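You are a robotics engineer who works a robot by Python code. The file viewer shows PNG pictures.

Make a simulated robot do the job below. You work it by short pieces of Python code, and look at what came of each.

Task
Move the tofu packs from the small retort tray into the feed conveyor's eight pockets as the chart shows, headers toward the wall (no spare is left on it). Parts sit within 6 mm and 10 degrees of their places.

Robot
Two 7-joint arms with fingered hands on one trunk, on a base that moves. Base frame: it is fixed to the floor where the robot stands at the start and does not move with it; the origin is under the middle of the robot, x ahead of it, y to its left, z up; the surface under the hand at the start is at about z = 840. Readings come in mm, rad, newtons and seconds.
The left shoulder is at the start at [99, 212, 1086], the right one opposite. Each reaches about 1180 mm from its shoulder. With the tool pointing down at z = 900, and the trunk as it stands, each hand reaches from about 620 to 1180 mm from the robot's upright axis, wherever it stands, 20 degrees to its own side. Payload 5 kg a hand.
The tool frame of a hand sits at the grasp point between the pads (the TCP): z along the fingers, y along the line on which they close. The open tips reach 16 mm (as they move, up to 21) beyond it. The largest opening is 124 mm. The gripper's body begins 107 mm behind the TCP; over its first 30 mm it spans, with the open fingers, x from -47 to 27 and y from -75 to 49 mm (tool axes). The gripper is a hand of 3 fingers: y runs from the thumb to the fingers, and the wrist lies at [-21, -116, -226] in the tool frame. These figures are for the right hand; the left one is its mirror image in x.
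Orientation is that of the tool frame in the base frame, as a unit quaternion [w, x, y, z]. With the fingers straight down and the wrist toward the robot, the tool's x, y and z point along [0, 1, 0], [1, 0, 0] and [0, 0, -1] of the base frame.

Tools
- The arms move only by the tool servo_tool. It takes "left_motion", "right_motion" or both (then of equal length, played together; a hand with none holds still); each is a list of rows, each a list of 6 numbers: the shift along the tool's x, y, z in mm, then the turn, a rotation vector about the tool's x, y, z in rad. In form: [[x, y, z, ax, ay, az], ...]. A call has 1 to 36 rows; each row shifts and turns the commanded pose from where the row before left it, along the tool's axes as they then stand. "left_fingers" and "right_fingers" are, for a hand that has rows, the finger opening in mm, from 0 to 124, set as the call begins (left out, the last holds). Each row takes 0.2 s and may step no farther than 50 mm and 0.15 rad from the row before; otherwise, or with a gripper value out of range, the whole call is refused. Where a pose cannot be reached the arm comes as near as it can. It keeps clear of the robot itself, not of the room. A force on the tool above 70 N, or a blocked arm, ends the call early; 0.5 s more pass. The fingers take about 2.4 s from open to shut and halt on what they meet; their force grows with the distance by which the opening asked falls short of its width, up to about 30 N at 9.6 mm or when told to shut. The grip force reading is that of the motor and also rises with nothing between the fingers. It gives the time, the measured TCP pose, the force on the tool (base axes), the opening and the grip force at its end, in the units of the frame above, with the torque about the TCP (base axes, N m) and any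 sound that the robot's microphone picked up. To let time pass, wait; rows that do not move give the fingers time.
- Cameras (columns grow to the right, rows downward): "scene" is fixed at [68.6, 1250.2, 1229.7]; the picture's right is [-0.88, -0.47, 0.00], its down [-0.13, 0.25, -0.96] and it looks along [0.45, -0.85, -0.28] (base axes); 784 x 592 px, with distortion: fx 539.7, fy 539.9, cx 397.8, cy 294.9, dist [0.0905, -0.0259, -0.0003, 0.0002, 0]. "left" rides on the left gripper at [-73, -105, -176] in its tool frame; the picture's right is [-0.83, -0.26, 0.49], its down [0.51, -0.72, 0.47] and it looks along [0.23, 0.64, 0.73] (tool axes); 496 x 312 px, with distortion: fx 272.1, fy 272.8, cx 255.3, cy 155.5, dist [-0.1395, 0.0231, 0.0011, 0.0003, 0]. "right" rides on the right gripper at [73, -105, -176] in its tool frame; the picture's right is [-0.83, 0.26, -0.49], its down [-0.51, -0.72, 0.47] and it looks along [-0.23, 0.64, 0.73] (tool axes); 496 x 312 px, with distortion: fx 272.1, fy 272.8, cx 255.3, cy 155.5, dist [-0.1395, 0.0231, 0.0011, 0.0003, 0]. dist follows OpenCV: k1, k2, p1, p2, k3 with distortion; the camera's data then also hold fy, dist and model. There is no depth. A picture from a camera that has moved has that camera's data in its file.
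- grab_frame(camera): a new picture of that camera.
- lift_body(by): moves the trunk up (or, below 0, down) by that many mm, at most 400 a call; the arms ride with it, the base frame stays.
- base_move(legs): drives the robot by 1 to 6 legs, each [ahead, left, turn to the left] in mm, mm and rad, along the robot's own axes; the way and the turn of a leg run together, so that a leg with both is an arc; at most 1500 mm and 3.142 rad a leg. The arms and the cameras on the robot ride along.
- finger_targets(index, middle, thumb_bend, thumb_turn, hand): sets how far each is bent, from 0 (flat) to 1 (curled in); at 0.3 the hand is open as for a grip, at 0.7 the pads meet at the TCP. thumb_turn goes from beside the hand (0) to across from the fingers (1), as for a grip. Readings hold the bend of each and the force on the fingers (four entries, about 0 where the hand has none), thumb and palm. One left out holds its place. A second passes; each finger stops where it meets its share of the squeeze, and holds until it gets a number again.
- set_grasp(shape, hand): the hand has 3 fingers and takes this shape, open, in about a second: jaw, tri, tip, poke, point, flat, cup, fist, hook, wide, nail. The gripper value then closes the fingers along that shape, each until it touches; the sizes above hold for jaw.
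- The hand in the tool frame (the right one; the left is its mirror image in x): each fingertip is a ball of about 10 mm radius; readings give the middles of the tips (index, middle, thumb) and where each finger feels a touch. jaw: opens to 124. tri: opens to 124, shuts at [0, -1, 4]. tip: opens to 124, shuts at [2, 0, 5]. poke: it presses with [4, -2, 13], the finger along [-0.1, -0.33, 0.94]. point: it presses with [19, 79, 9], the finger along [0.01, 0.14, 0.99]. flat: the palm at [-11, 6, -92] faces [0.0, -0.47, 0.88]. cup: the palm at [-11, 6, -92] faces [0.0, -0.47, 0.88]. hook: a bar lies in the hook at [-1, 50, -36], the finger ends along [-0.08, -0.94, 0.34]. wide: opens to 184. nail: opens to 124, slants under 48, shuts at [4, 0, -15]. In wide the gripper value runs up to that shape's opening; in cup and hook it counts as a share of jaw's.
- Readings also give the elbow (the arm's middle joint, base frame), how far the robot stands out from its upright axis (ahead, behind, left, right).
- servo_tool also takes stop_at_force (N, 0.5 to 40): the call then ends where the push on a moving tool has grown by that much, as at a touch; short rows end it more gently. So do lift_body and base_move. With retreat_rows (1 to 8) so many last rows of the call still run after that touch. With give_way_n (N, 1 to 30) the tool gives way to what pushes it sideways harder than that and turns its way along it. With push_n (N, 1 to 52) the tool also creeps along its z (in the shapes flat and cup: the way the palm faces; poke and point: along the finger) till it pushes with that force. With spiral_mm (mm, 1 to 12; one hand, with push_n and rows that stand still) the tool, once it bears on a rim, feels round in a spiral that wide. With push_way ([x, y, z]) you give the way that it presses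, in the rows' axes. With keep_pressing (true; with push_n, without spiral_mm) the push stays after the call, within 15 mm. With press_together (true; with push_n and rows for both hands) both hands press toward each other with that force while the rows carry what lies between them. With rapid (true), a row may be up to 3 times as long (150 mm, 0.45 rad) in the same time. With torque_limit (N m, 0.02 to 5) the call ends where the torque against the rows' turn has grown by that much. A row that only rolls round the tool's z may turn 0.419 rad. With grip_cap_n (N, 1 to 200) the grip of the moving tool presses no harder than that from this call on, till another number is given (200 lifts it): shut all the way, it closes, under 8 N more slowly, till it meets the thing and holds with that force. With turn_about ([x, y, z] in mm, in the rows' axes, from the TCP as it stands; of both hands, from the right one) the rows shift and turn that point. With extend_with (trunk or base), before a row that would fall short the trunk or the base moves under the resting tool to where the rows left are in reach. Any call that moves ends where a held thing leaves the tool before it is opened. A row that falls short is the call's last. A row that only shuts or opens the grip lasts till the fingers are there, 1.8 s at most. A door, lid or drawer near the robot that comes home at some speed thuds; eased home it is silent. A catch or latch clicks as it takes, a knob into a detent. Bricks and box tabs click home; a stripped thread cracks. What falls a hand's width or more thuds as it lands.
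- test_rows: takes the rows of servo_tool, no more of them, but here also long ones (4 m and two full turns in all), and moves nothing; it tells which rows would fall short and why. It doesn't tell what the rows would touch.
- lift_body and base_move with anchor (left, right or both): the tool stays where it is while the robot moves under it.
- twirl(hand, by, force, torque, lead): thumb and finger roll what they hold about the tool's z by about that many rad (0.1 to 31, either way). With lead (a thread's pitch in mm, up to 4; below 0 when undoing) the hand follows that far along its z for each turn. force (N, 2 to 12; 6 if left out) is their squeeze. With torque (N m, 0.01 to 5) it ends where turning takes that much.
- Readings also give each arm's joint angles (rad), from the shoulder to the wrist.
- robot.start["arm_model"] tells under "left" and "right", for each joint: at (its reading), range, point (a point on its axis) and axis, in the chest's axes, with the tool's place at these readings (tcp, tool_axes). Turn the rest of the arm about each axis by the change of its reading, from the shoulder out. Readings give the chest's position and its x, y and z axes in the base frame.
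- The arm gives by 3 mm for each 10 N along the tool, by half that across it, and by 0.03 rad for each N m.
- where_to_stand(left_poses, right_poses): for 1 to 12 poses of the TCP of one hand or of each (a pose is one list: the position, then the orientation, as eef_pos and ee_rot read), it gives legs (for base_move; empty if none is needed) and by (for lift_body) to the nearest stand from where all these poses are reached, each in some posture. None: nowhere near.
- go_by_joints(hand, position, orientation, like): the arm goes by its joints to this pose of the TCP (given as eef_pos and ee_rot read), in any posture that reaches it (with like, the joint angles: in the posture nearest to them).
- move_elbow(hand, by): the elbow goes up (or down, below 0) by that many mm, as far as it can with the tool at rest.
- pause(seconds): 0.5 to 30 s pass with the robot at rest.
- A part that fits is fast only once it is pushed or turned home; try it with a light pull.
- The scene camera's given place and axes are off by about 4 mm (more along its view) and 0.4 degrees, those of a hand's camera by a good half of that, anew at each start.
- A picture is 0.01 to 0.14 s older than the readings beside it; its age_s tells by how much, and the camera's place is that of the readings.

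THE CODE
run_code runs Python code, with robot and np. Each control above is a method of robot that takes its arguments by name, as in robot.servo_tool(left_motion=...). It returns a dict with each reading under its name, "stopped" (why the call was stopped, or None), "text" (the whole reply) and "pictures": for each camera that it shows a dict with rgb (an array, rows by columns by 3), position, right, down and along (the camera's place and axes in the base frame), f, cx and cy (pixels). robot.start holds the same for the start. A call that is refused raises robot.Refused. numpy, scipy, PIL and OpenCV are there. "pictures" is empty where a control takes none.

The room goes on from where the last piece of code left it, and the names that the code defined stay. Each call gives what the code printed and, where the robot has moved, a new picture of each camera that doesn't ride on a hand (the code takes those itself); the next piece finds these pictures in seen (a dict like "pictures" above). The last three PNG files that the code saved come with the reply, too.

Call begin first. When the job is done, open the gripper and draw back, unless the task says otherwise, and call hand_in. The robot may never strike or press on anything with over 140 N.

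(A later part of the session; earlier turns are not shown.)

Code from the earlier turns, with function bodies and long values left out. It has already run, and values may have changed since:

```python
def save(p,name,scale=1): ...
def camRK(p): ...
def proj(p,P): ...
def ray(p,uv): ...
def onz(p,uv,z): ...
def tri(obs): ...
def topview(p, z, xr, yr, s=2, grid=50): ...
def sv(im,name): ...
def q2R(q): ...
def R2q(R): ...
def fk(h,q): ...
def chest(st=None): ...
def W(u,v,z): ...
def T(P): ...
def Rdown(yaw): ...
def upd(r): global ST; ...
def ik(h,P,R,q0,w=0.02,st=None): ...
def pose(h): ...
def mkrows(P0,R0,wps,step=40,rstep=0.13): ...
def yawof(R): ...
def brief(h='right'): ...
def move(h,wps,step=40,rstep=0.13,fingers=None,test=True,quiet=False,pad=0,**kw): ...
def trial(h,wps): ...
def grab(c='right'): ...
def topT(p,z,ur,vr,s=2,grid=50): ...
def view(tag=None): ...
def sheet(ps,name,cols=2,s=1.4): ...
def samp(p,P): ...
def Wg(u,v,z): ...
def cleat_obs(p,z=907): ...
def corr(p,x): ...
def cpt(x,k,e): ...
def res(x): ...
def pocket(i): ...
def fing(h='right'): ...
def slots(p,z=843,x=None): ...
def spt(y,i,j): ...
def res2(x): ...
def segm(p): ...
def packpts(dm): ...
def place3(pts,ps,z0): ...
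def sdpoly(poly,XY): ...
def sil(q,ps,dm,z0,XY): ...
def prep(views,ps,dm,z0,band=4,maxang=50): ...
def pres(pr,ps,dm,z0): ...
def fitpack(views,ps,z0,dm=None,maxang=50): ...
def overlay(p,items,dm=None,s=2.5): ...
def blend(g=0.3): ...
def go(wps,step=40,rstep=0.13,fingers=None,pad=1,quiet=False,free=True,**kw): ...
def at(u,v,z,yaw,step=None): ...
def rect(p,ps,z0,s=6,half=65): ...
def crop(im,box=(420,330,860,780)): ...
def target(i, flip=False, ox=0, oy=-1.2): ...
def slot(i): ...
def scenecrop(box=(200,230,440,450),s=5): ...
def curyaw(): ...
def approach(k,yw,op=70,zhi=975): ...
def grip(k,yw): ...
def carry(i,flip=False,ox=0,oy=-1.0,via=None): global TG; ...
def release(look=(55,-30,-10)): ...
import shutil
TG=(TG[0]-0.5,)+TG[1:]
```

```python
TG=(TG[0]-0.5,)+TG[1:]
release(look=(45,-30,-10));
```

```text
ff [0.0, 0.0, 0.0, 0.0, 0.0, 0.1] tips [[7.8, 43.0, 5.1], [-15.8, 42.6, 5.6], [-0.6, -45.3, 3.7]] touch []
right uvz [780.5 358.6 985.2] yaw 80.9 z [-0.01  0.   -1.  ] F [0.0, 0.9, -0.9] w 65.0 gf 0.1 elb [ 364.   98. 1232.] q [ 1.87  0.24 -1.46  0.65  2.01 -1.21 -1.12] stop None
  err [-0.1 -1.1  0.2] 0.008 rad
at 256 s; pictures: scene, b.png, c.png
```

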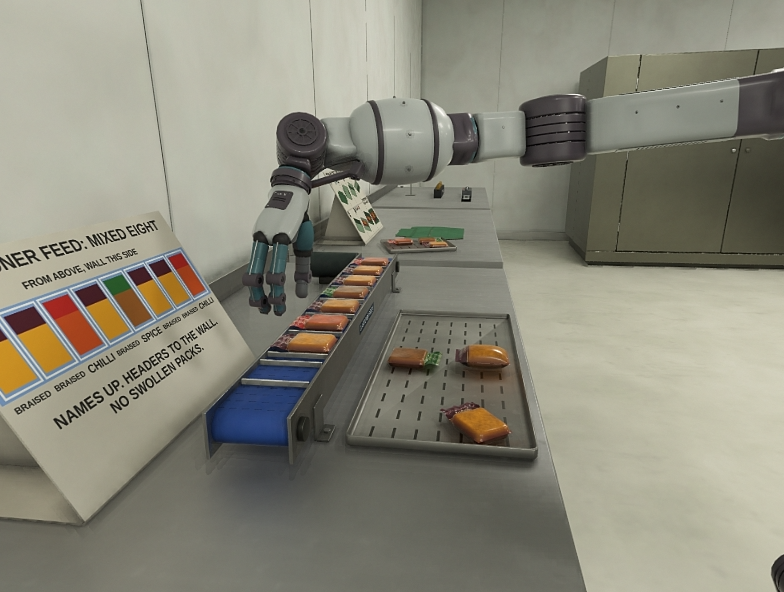

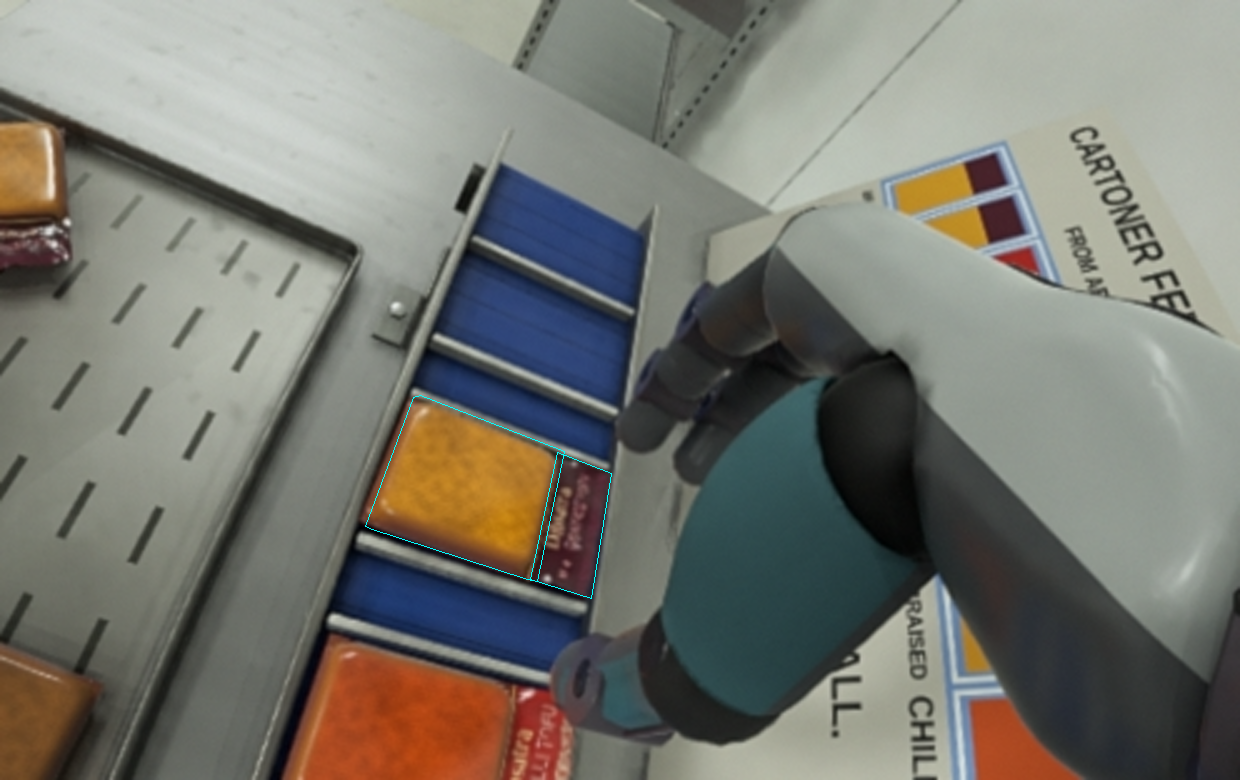

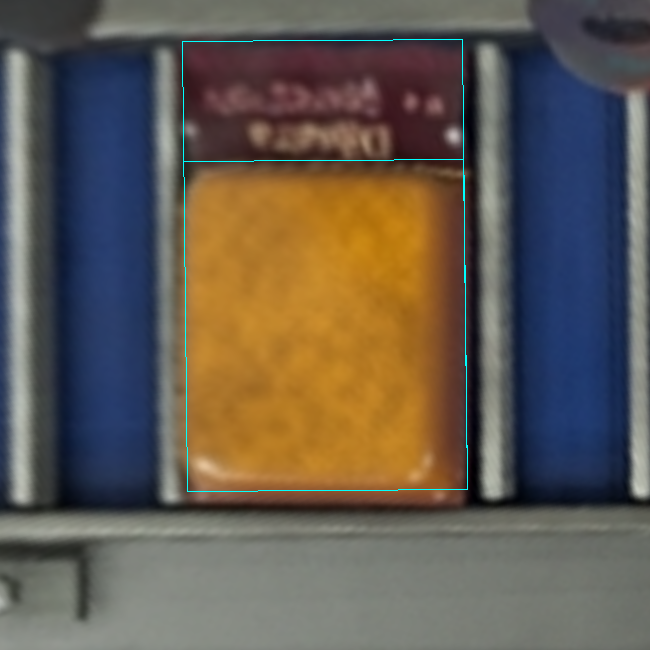

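```python
approach('B4',36.8,64);
shutil.copy('a.png','b.png')
print(grip('B4',36.8))
```

```text
every row is in reach
right uvz [477.4 483.1 883.8] yaw 36.8 z [ 0. -0. -1.] F [1.1, 0.6, 0.1] w 64.1 gf 0.1 elb [ 330.  -26. 1238.] q [ 1.9   0.49 -1.86  1.95  0.77 -0.93  1.13] stop None
  err [ 0.2  0.7 -0.2] 0.002 rad
  ff [0.0, 0.1, 0.0, 0.0, 0.1, 0.0] tips [[9.1, 42.1, 5.2], [-16.6, 42.5, 4.8], [0.2, -42.8, 4.2]] touch []
right uvz [479.9 481.5 864.1] yaw 36.8 z [ 0. -0. -1.] F [-0.3, -0.7, 0.1] w 64.1 gf 0.0 elb [ 329.  -22. 1223.] q [ 1.87  0.49 -1.87  1.93  0.74 -0.92  1.13] stop None
  err [ 2.7 -0.9 -1.9] 0.002 rad
STOPPED stopped in row 7 (right hand): the force on the tool changed by as much as was asked; the commanded pose now l
right uvz [477.8 482.6 859.6] yaw 36.8 z [ 0. -0. -1.] F [0.1, -0.1, 0.2] w 63.9 gf 0.1 elb [ 326.  -19. 1219.] q [ 1.85  0.49 -1.87  1.93  0.73 -0.92  1.14] stop stopped in row 7 (right hand): the force on the tool changed by as much as was asked; the commanded pose now lies on the row's line, as far along as the tool got
  err [0.6 0.2 4.6] 0.002 rad
  ff [0.0, 0.3, 0.0, 0.0, 0.0, 0.0] tips [[8.3, 41.3, 4.2], [-15.1, 40.7, 4.7], [0.2, -42.8, 4.2]] touch []
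right uvz [476.4 481.2 860.5] yaw 36.8 z [ 0. -0. -1.] F [-0.2, 1.7, -0.4] w 49.1 gf 6.7 elb [ 326.  -19. 1219.] q [ 1.85  0.49 -1.87  1.93  0.73 -0.92  1.14] stop None
  err [-0.8 -1.2  0.6] 0.002 rad
  ff [2.8, 2.4, 0.0, 0.0, 5.1, 0.0] tips [[8.6, 32.8, 5.0], [-16.3, 32.4, 5.1], [0.5, -35.9, 2.6]] touch ['right_touch: [[8.5, 26.1, 5.6], [-16.6, 25.0, 5.2], [-0.2, -27.6, 4.4]]']
right uvz [476.8 482.  885.7] yaw 36.8 z [ 0. -0. -1.] F [-0.3, 0.0, -0.6] w 49.0 gf 6.2 elb [ 330.  -27. 1229.] q [ 1.88  0.5  -1.85  1.96  0.77 -0.94  1.12] stop None
  err [-0.4 -0.4  1.1] 0.002 rad
  ff [2.9, 2.2, 0.0, 0.0, 5.1, 0.0] tips [[8.6, 32.8, 5.0], [-16.3, 32.4, 5.1], [0.5, -35.9, 2.6]] touch ['right_touch: [[10.4, 26.0, 5.0], [-15.2, 24.6, 5.2], [0.4, -27.8, 2.7]]']
True
at 267 s; pictures: scene, b.png, a.png
```

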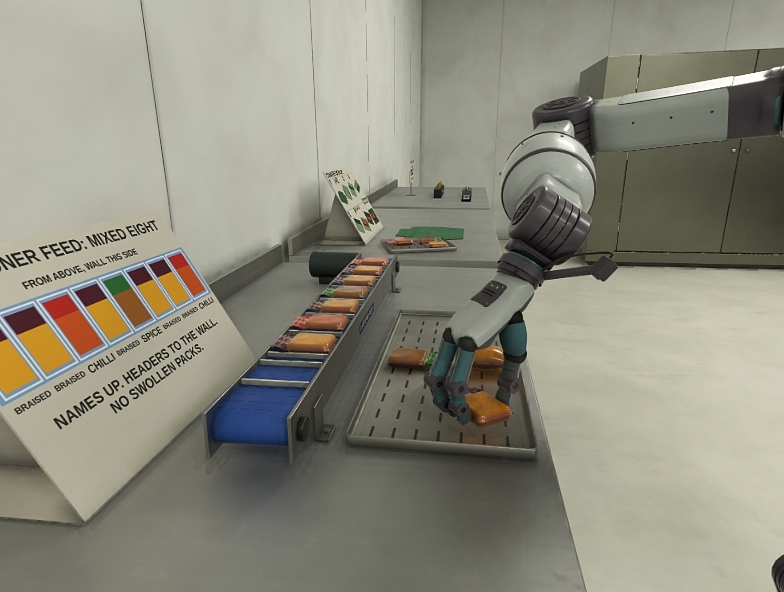

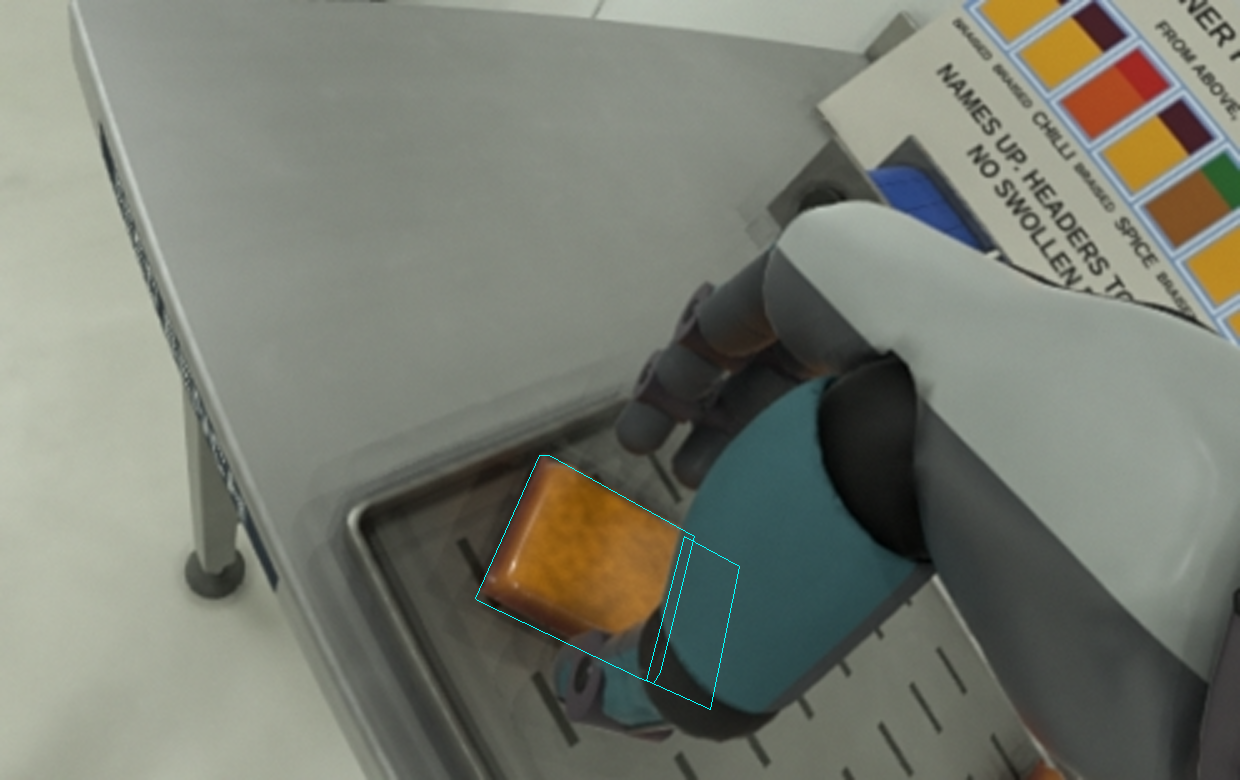

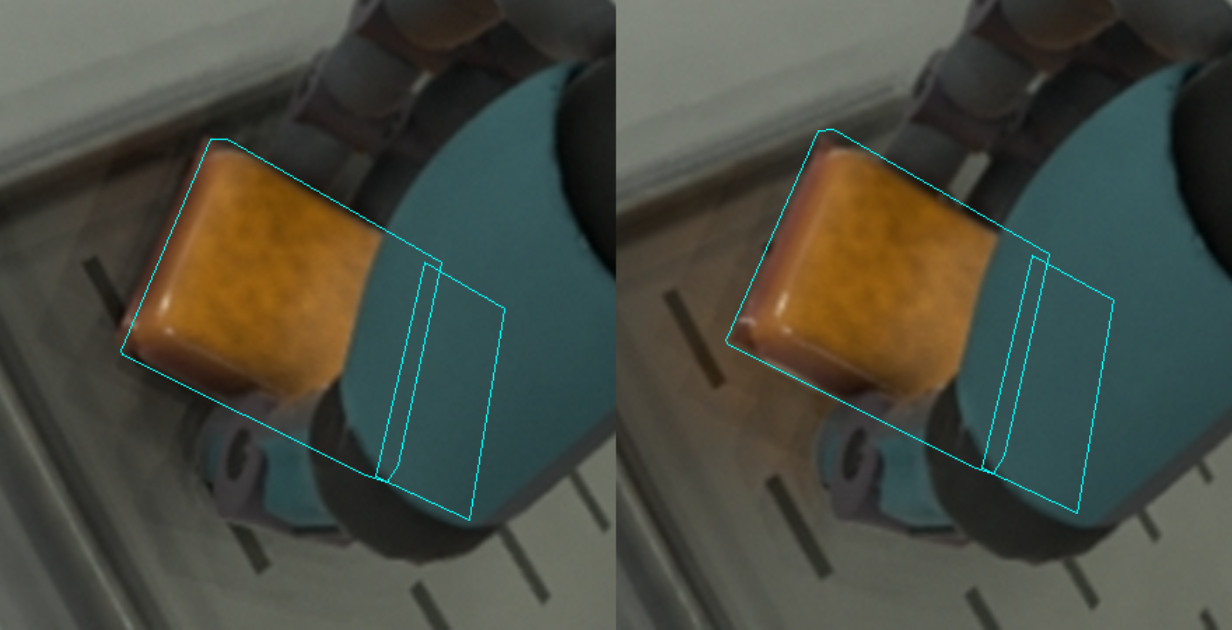

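```python
carry(1,ox=-0.4,oy=-0.8)
```

```text
every row is in reach
right uvz [735.2 485.3 937.8] yaw 90.7 z [ 0.  0. -1.] F [0.5, -0.1, -0.5] w 48.2 gf 6.0 elb [ 370.  165. 1210.] q [ 1.82  0.09 -1.51  0.66  2.03 -1.17 -1.17] stop None
  err [-0.5  0.4 -1.2] 0.003 rad
  ff [2.5, 2.6, 0.0, 0.0, 5.1, 0.1] tips [[8.1, 33.4, 4.9], [-14.7, 33.0, 3.5], [-1.2, -35.6, 3.9]] touch ['right_touch: [[7.4, 25.8, 4.3], [-15.1, 24.7, 4.7], [-1.1, -27.4, 3.6]]']
STOPPED stopped in row 7 (right hand): the force on the tool changed by as much as was asked; the commanded pose now l
right uvz [736.6 484.4 933.8] yaw 90.7 z [ 0.  0. -1.] F [-0.1, -0.3, 0.2] w 47.1 gf 5.9 elb [ 369.  163. 1208.] q [ 1.81  0.09 -1.51  0.66  2.03 -1.17 -1.17] stop stopped in row 7 (right hand): the force on the tool changed by as much as was asked; the commanded pose now lies on the row's line, as far along as the tool got
  err [ 0.8 -0.5  8.8] 0.005 rad
  ff [3.1, 3.6, 0.0, 0.1, 5.4, 0.0] tips [[8.1, 33.4, 4.9], [-15.6, 33.0, 4.2], [-0.4, -35.9, 4.1]] touch ['right_touch: [[8.2, 26.8, 4.9], [-13.9, 26.7, 7.1], [0.0, -26.8, 3.3]]']
at 275 s; pictures: scene, a.png
```

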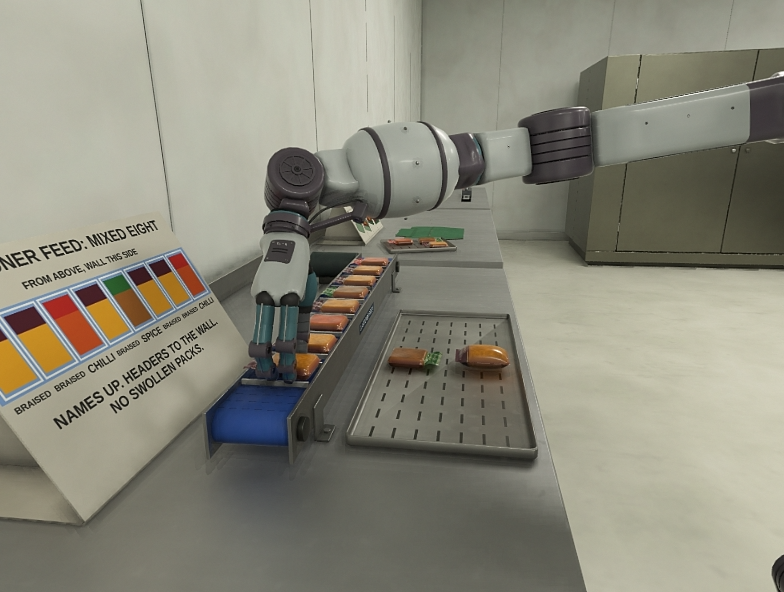

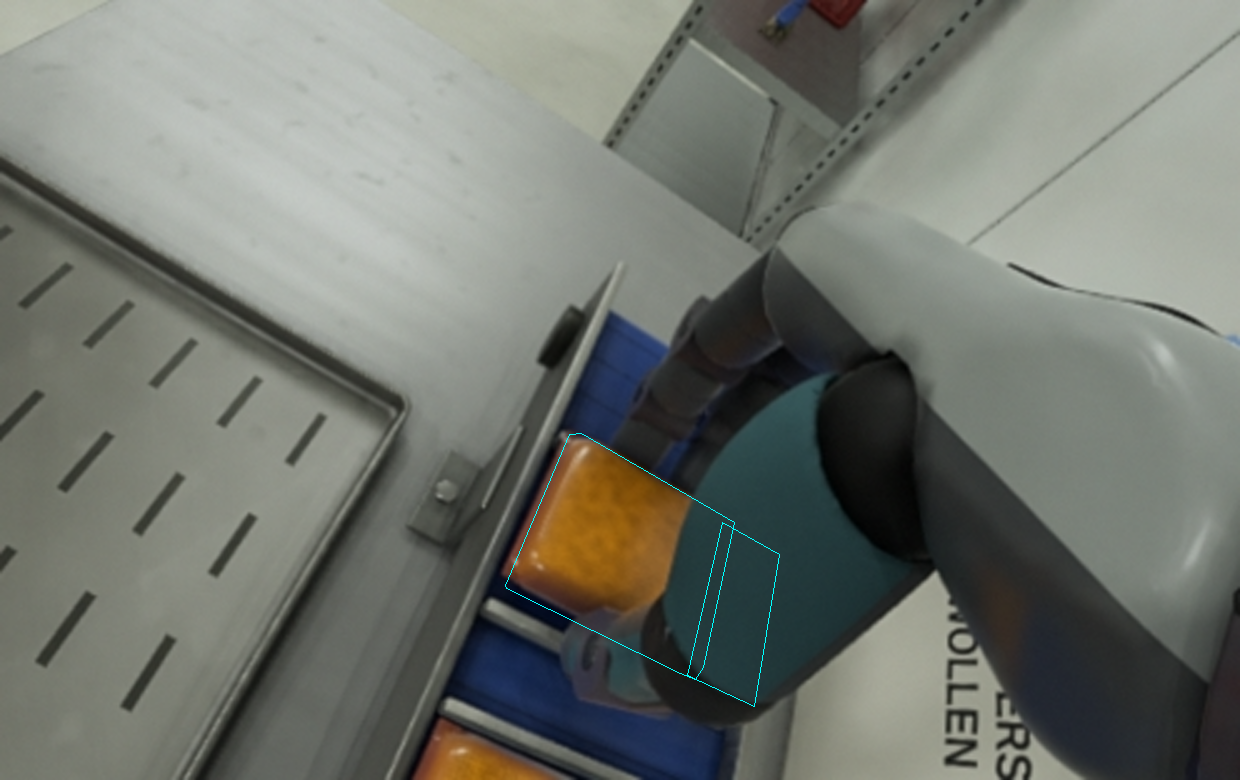

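```python
TG=(TG[0]+0.5,)+TG[1:]
release(look=(45,-30,-10));
```

```text
ff [0.0, 0.0, 0.0, 0.0, 0.0, 0.0] tips [[8.0, 42.6, 4.7], [-15.0, 42.7, 4.6], [0.0, -45.1, 4.0]] touch []
right uvz [779.  454.8 985.4] yaw 80.8 z [-0.  0. -1.] F [0.5, -0.1, -0.7] w 67.8 gf 0.0 elb [ 373.  176. 1235.] q [ 1.87  0.07 -1.46  0.53  1.99 -1.18 -1.08] stop None
  err [-2.2 -0.1  0.4] 0.004 rad
at 280 s; pictures: scene, b.png, c.png
```

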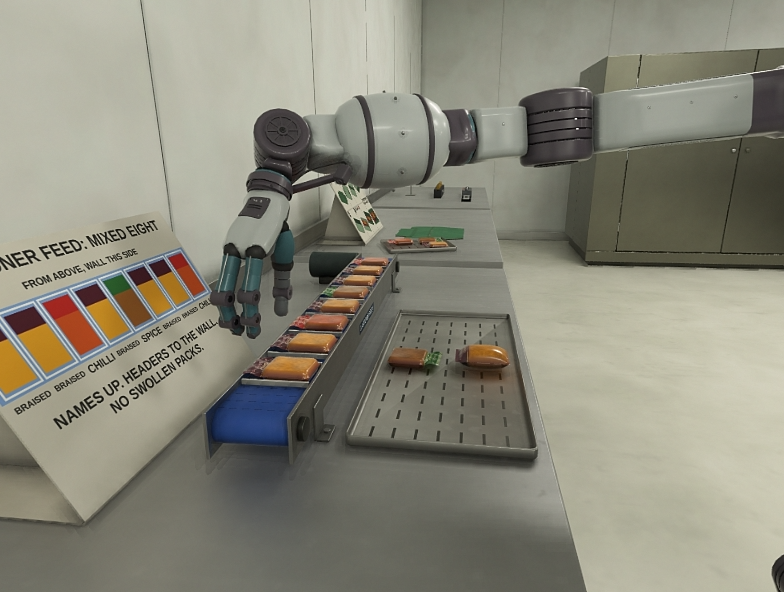

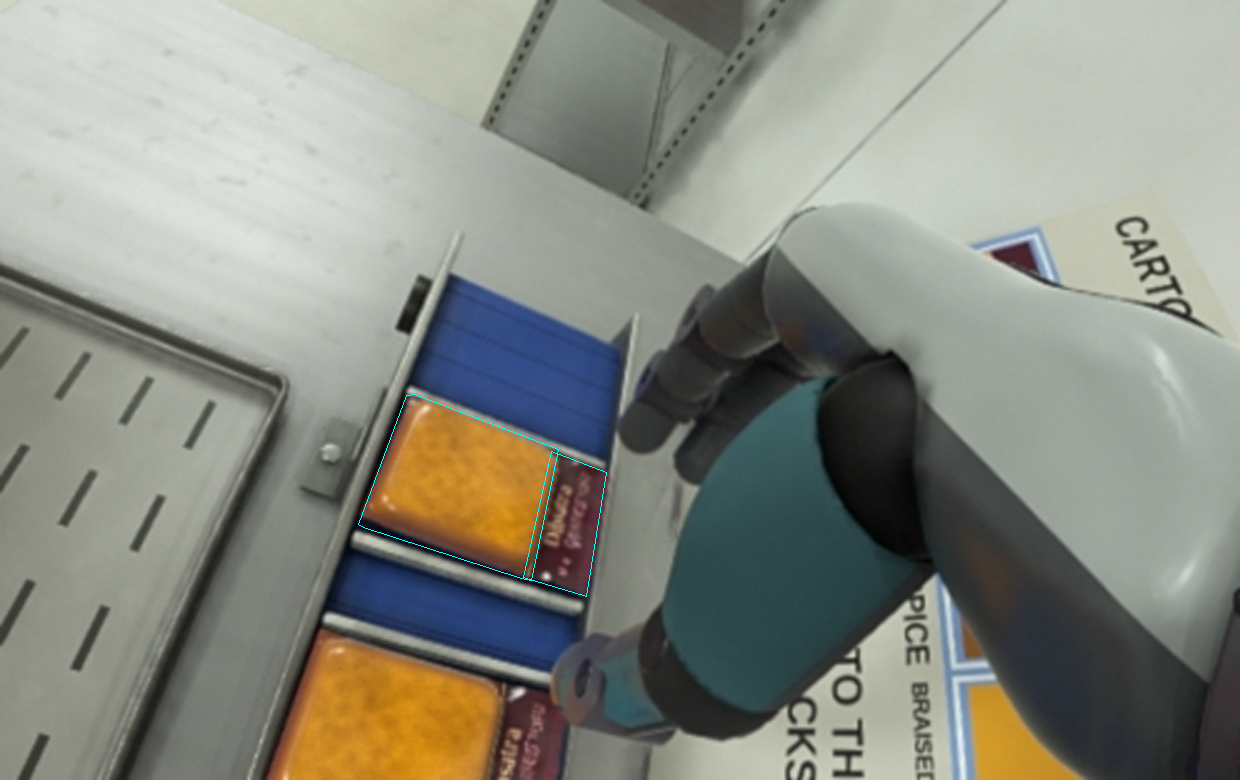

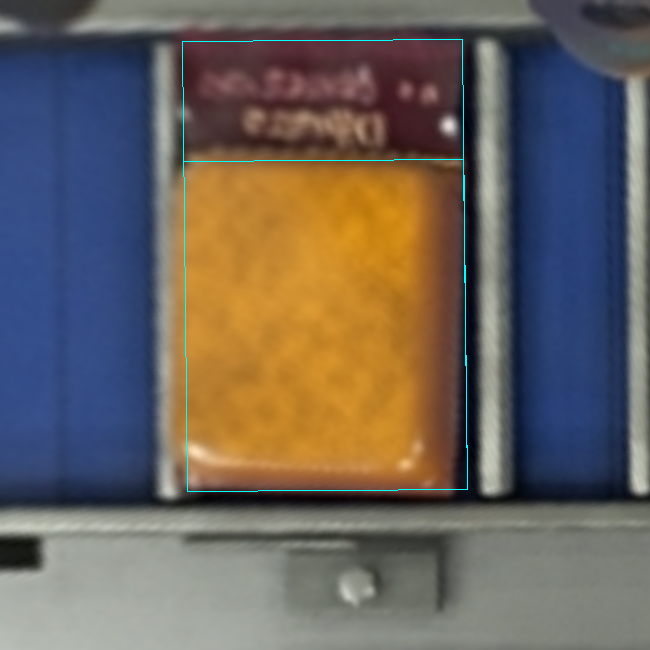

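```python
FV=[]
go([at(740,400,1010,45)],quiet=True)
for v in (340,150,-40,-230):
    go([at(730,v,1010,0)],pad=2,quiet=True); FV.append(view('f'))
rows=[]
for n,p in enumerate(FV):
    rows.append(np.hstack([rect(p,slot(i)+[0,0,0],909,3,62) for i in (2*n+1,2*n+2)]))
sv(np.vstack([np.hstack(rows[:2]),np.hstack(rows[2:])]),'a.png')
FS=[]
for v in (-180,60,300):
    go([at(600,v,960 if v<0 else 950,0)],pad=2,quiet=True); FS.append(view('s'))
sv(np.vstack([overlay(p,[(slot(i),909) for i in range(1,9)],s=3)[:480,:1000] for p in FS]),'b.png')
sv(scenecrop((220,245,420,400),6),'c.png')
```

```text
right uvz [ 731.9  -41.2 1012. ] yaw -0.0 z [ 0. -0. -1.] F [-1.0, -1.2, -1.3] w 67.9 gf 0.0 elb [ 199. -188. 1334.] q [ 2.17  0.93 -2.    1.36  1.41 -0.75  0.56] stop None
  err [ 1.9 -1.2  2. ] 0.004 rad
right uvz [ 730.5 -233.2 1007.8] yaw 0.1 z [-0. -0. -1.] F [0.3, 0.1, -0.4] w 67.9 gf 0.1 elb [ 178. -212. 1305.] q [ 2.1   1.   -1.92  1.02  1.77 -0.75 -0.02] stop None
  err [ 0.5 -3.2 -2.2] 0.003 rad
Traceback (most recent call last):
  File "code50", line 9, in <module>
    sv(np.vstack([np.hstack(rows[:2]),np.hstack(rows[2:])]),'a.png')
       ~~~~~~~~~^^^^^^^^^^^^^^^^^^^^^^^^^^^^^^^^^^^^^^^^^^^
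ValueError: all the input array dimensions except for the concatenation axis must match exactly, but along dimension 1, the array at index 0 has size 1487 and the array at index 1 has size 1488
at 289 s; pictures: scene
```

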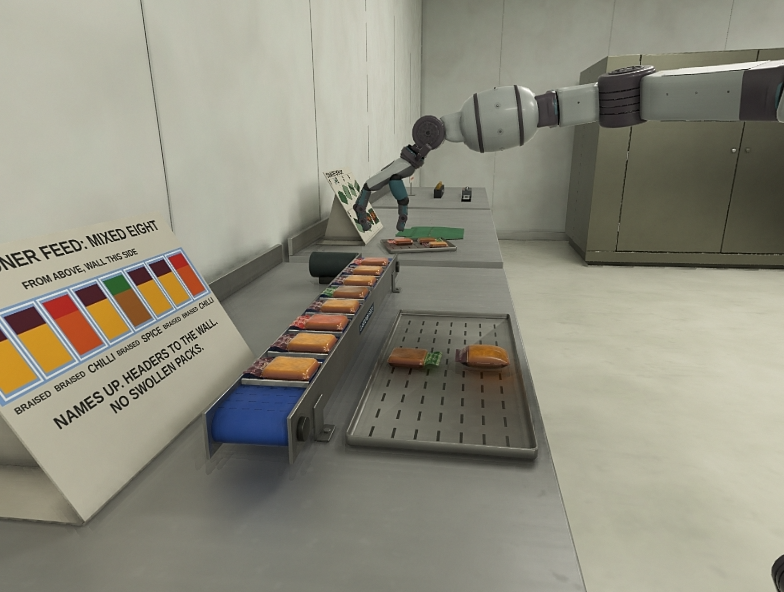

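```python
sv(np.vstack([np.hstack(rows[:2])[:370,:1485],np.hstack(rows[2:])[:370,:1485]]),'a.png')
go([at(600,-200,1000,0)],quiet=True)
FS=[]
for v in (-180,60,300):
    go([at(600,v,960,0)],pad=2,quiet=True); FS.append(view('s'))
sv(np.vstack([overlay(p,[(slot(i),909) for i in range(1,9)],s=3)[:480,:1000] for p in FS]),'b.png')
sv(scenecrop((220,245,420,400),6),'c.png')
```

```text
at 295 s; pictures: scene, a.png, b.png, c.png
```

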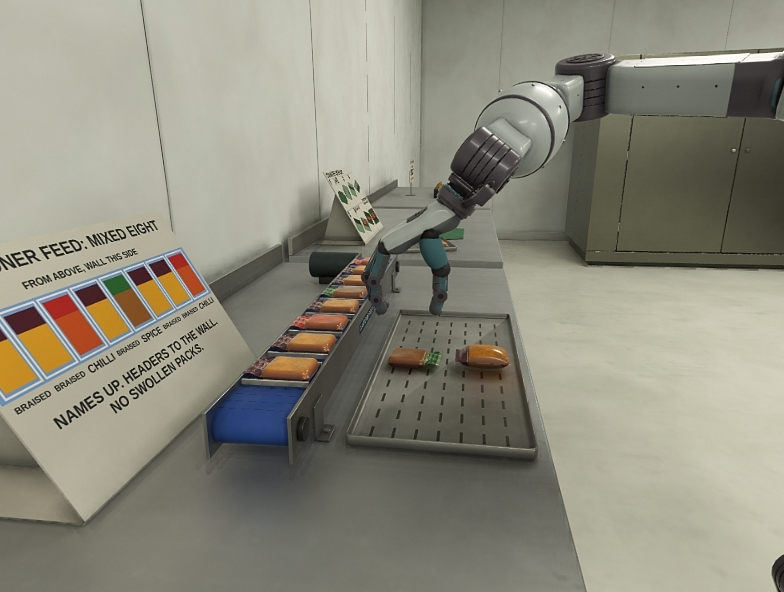

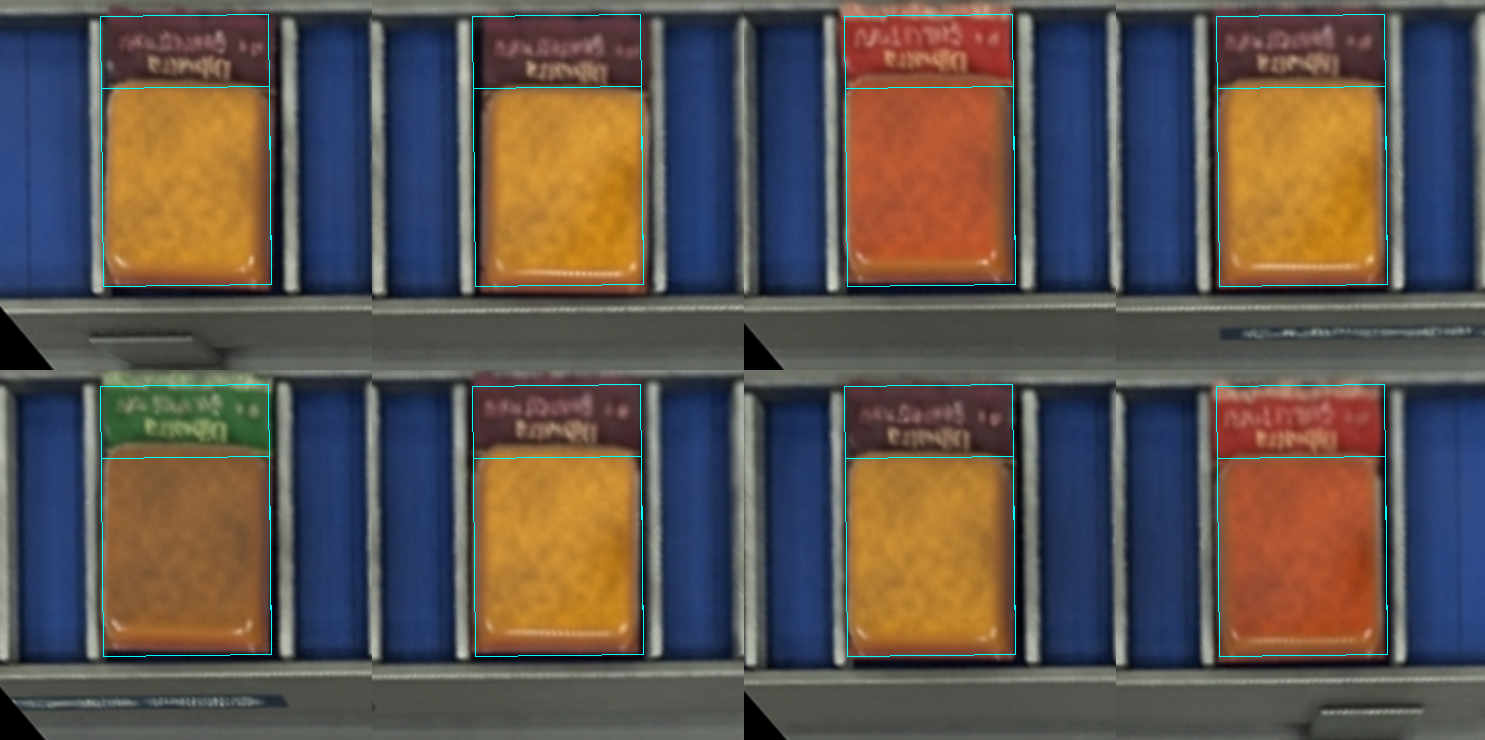

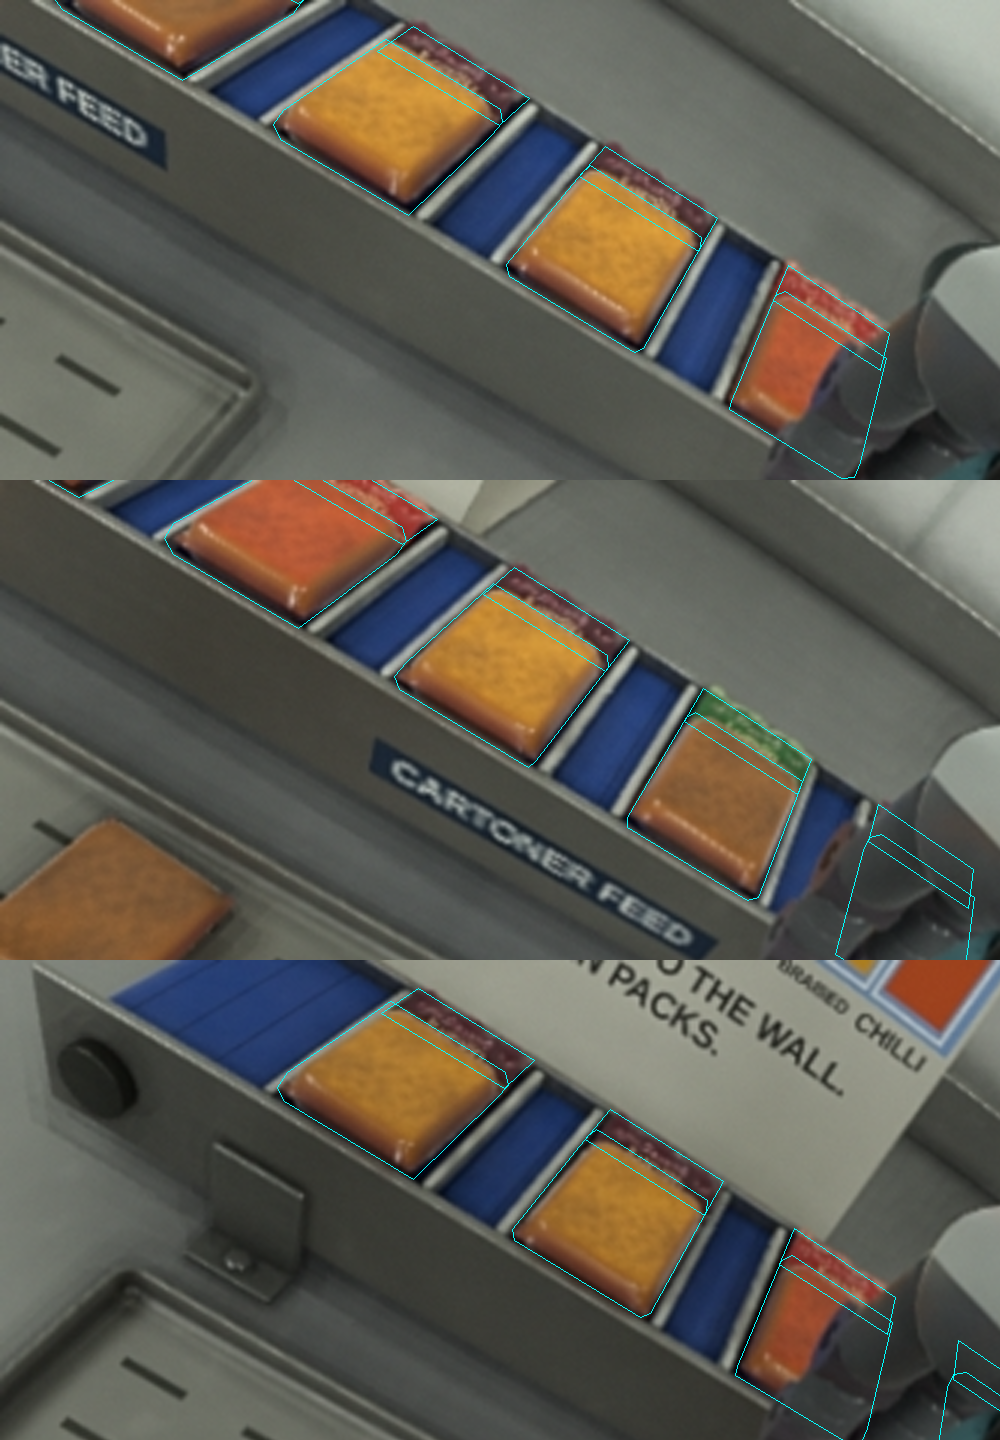

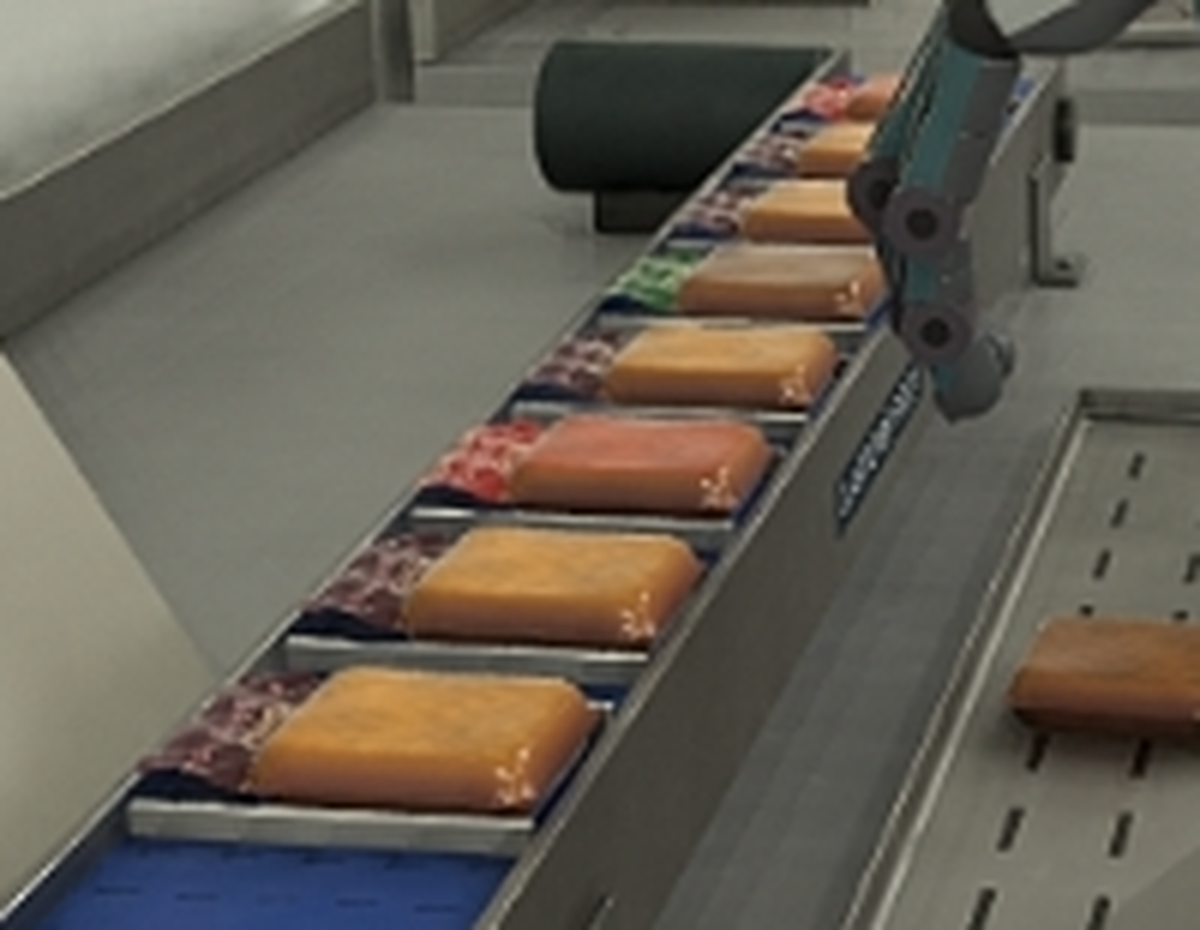

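```python
go([at(580,280,1060,0),at(470,200,1130,0)],fingers=124,pad=3)
brief('left')
sv(scenecrop((190,240,550,480),4),'c.png')
```

```text
right uvz [ 469.6  199.1 1131.1] yaw 0.0 z [-0. -0. -1.] F [0.2, -0.6, 0.0] w 119.8 gf 0.0 elb [ 154. -218. 1380.] q [ 2.27  1.02 -1.81  2.23  1.12 -1.29  1.3 ] stop None
  err [-0.4 -0.9  1.1] 0.003 rad
left uvz [ 332.8  888.3 1341.6] yaw -0.0 z [-0.  0. -1.] F [-0.5, 0.1, -0.4] w 123.4 gf 0.1 elb [ -66. 1072. 1269.] q [ 0.65  1.45  0.49  2.09  1.53 -1.73  0.46] stop None
at 297 s; pictures: scene, c.png
```

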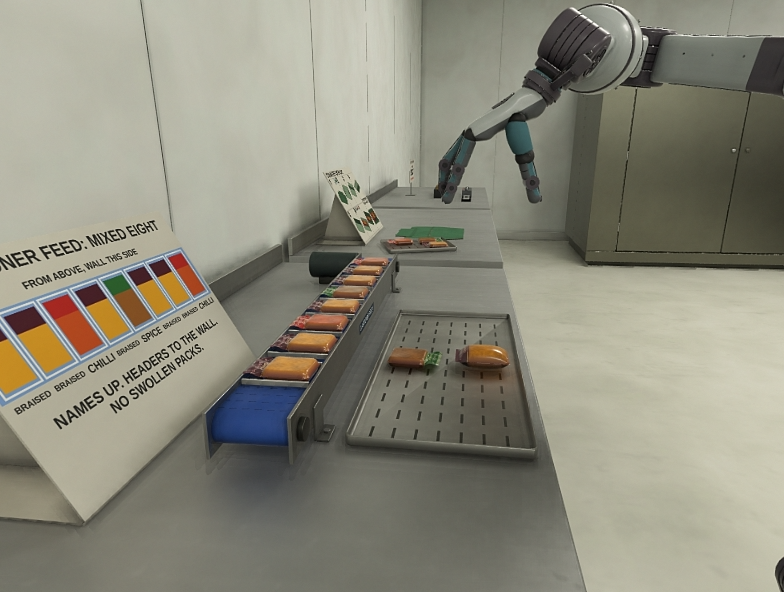

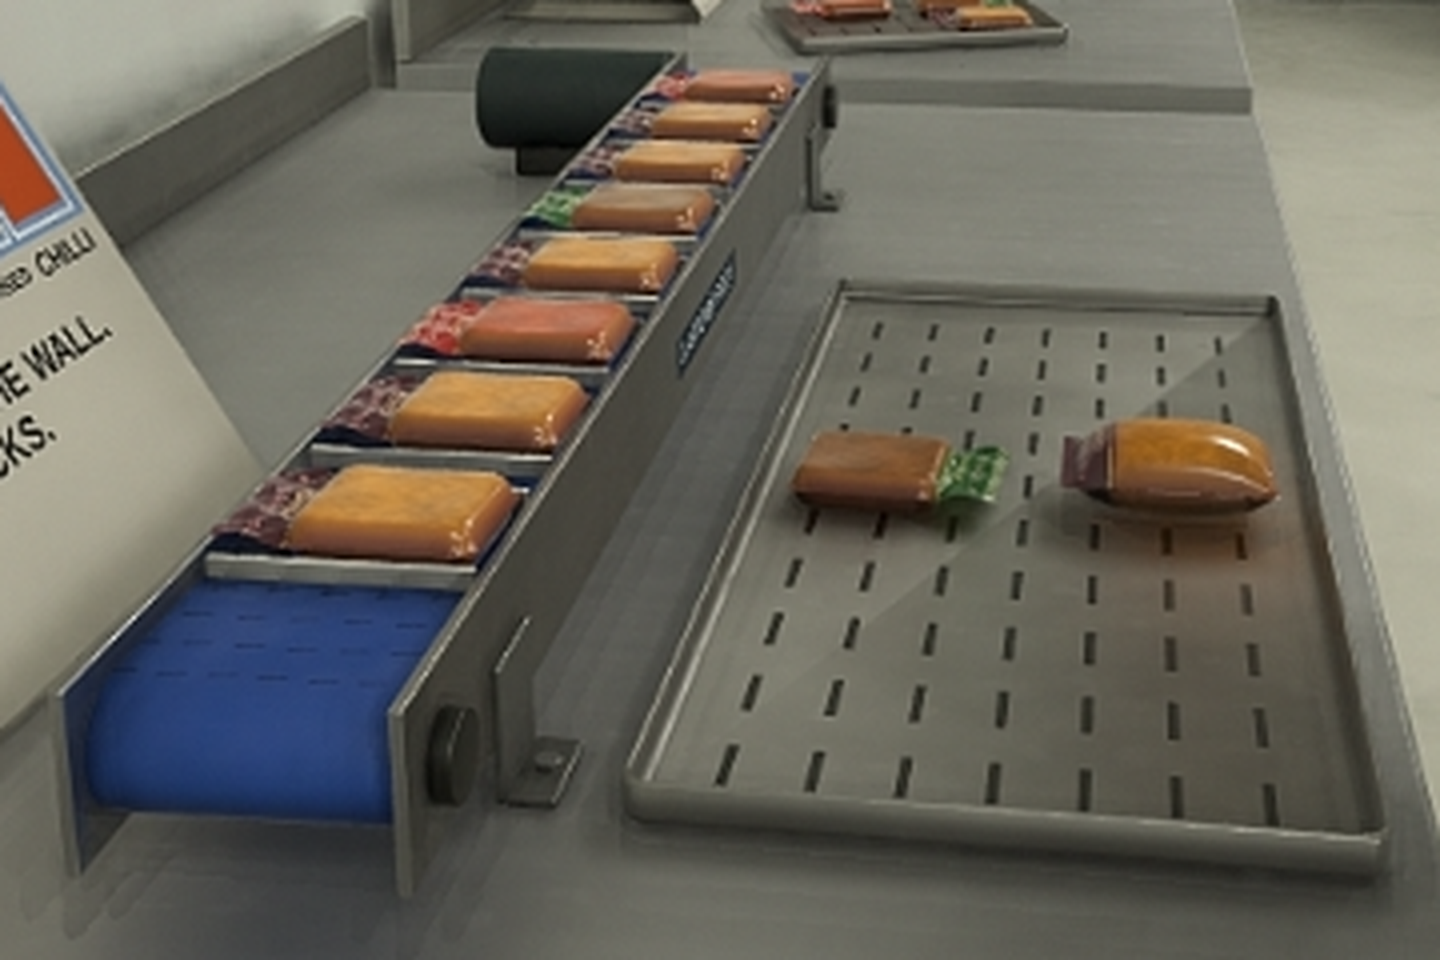

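Request:
hand_in()

```text
Handed in.
```

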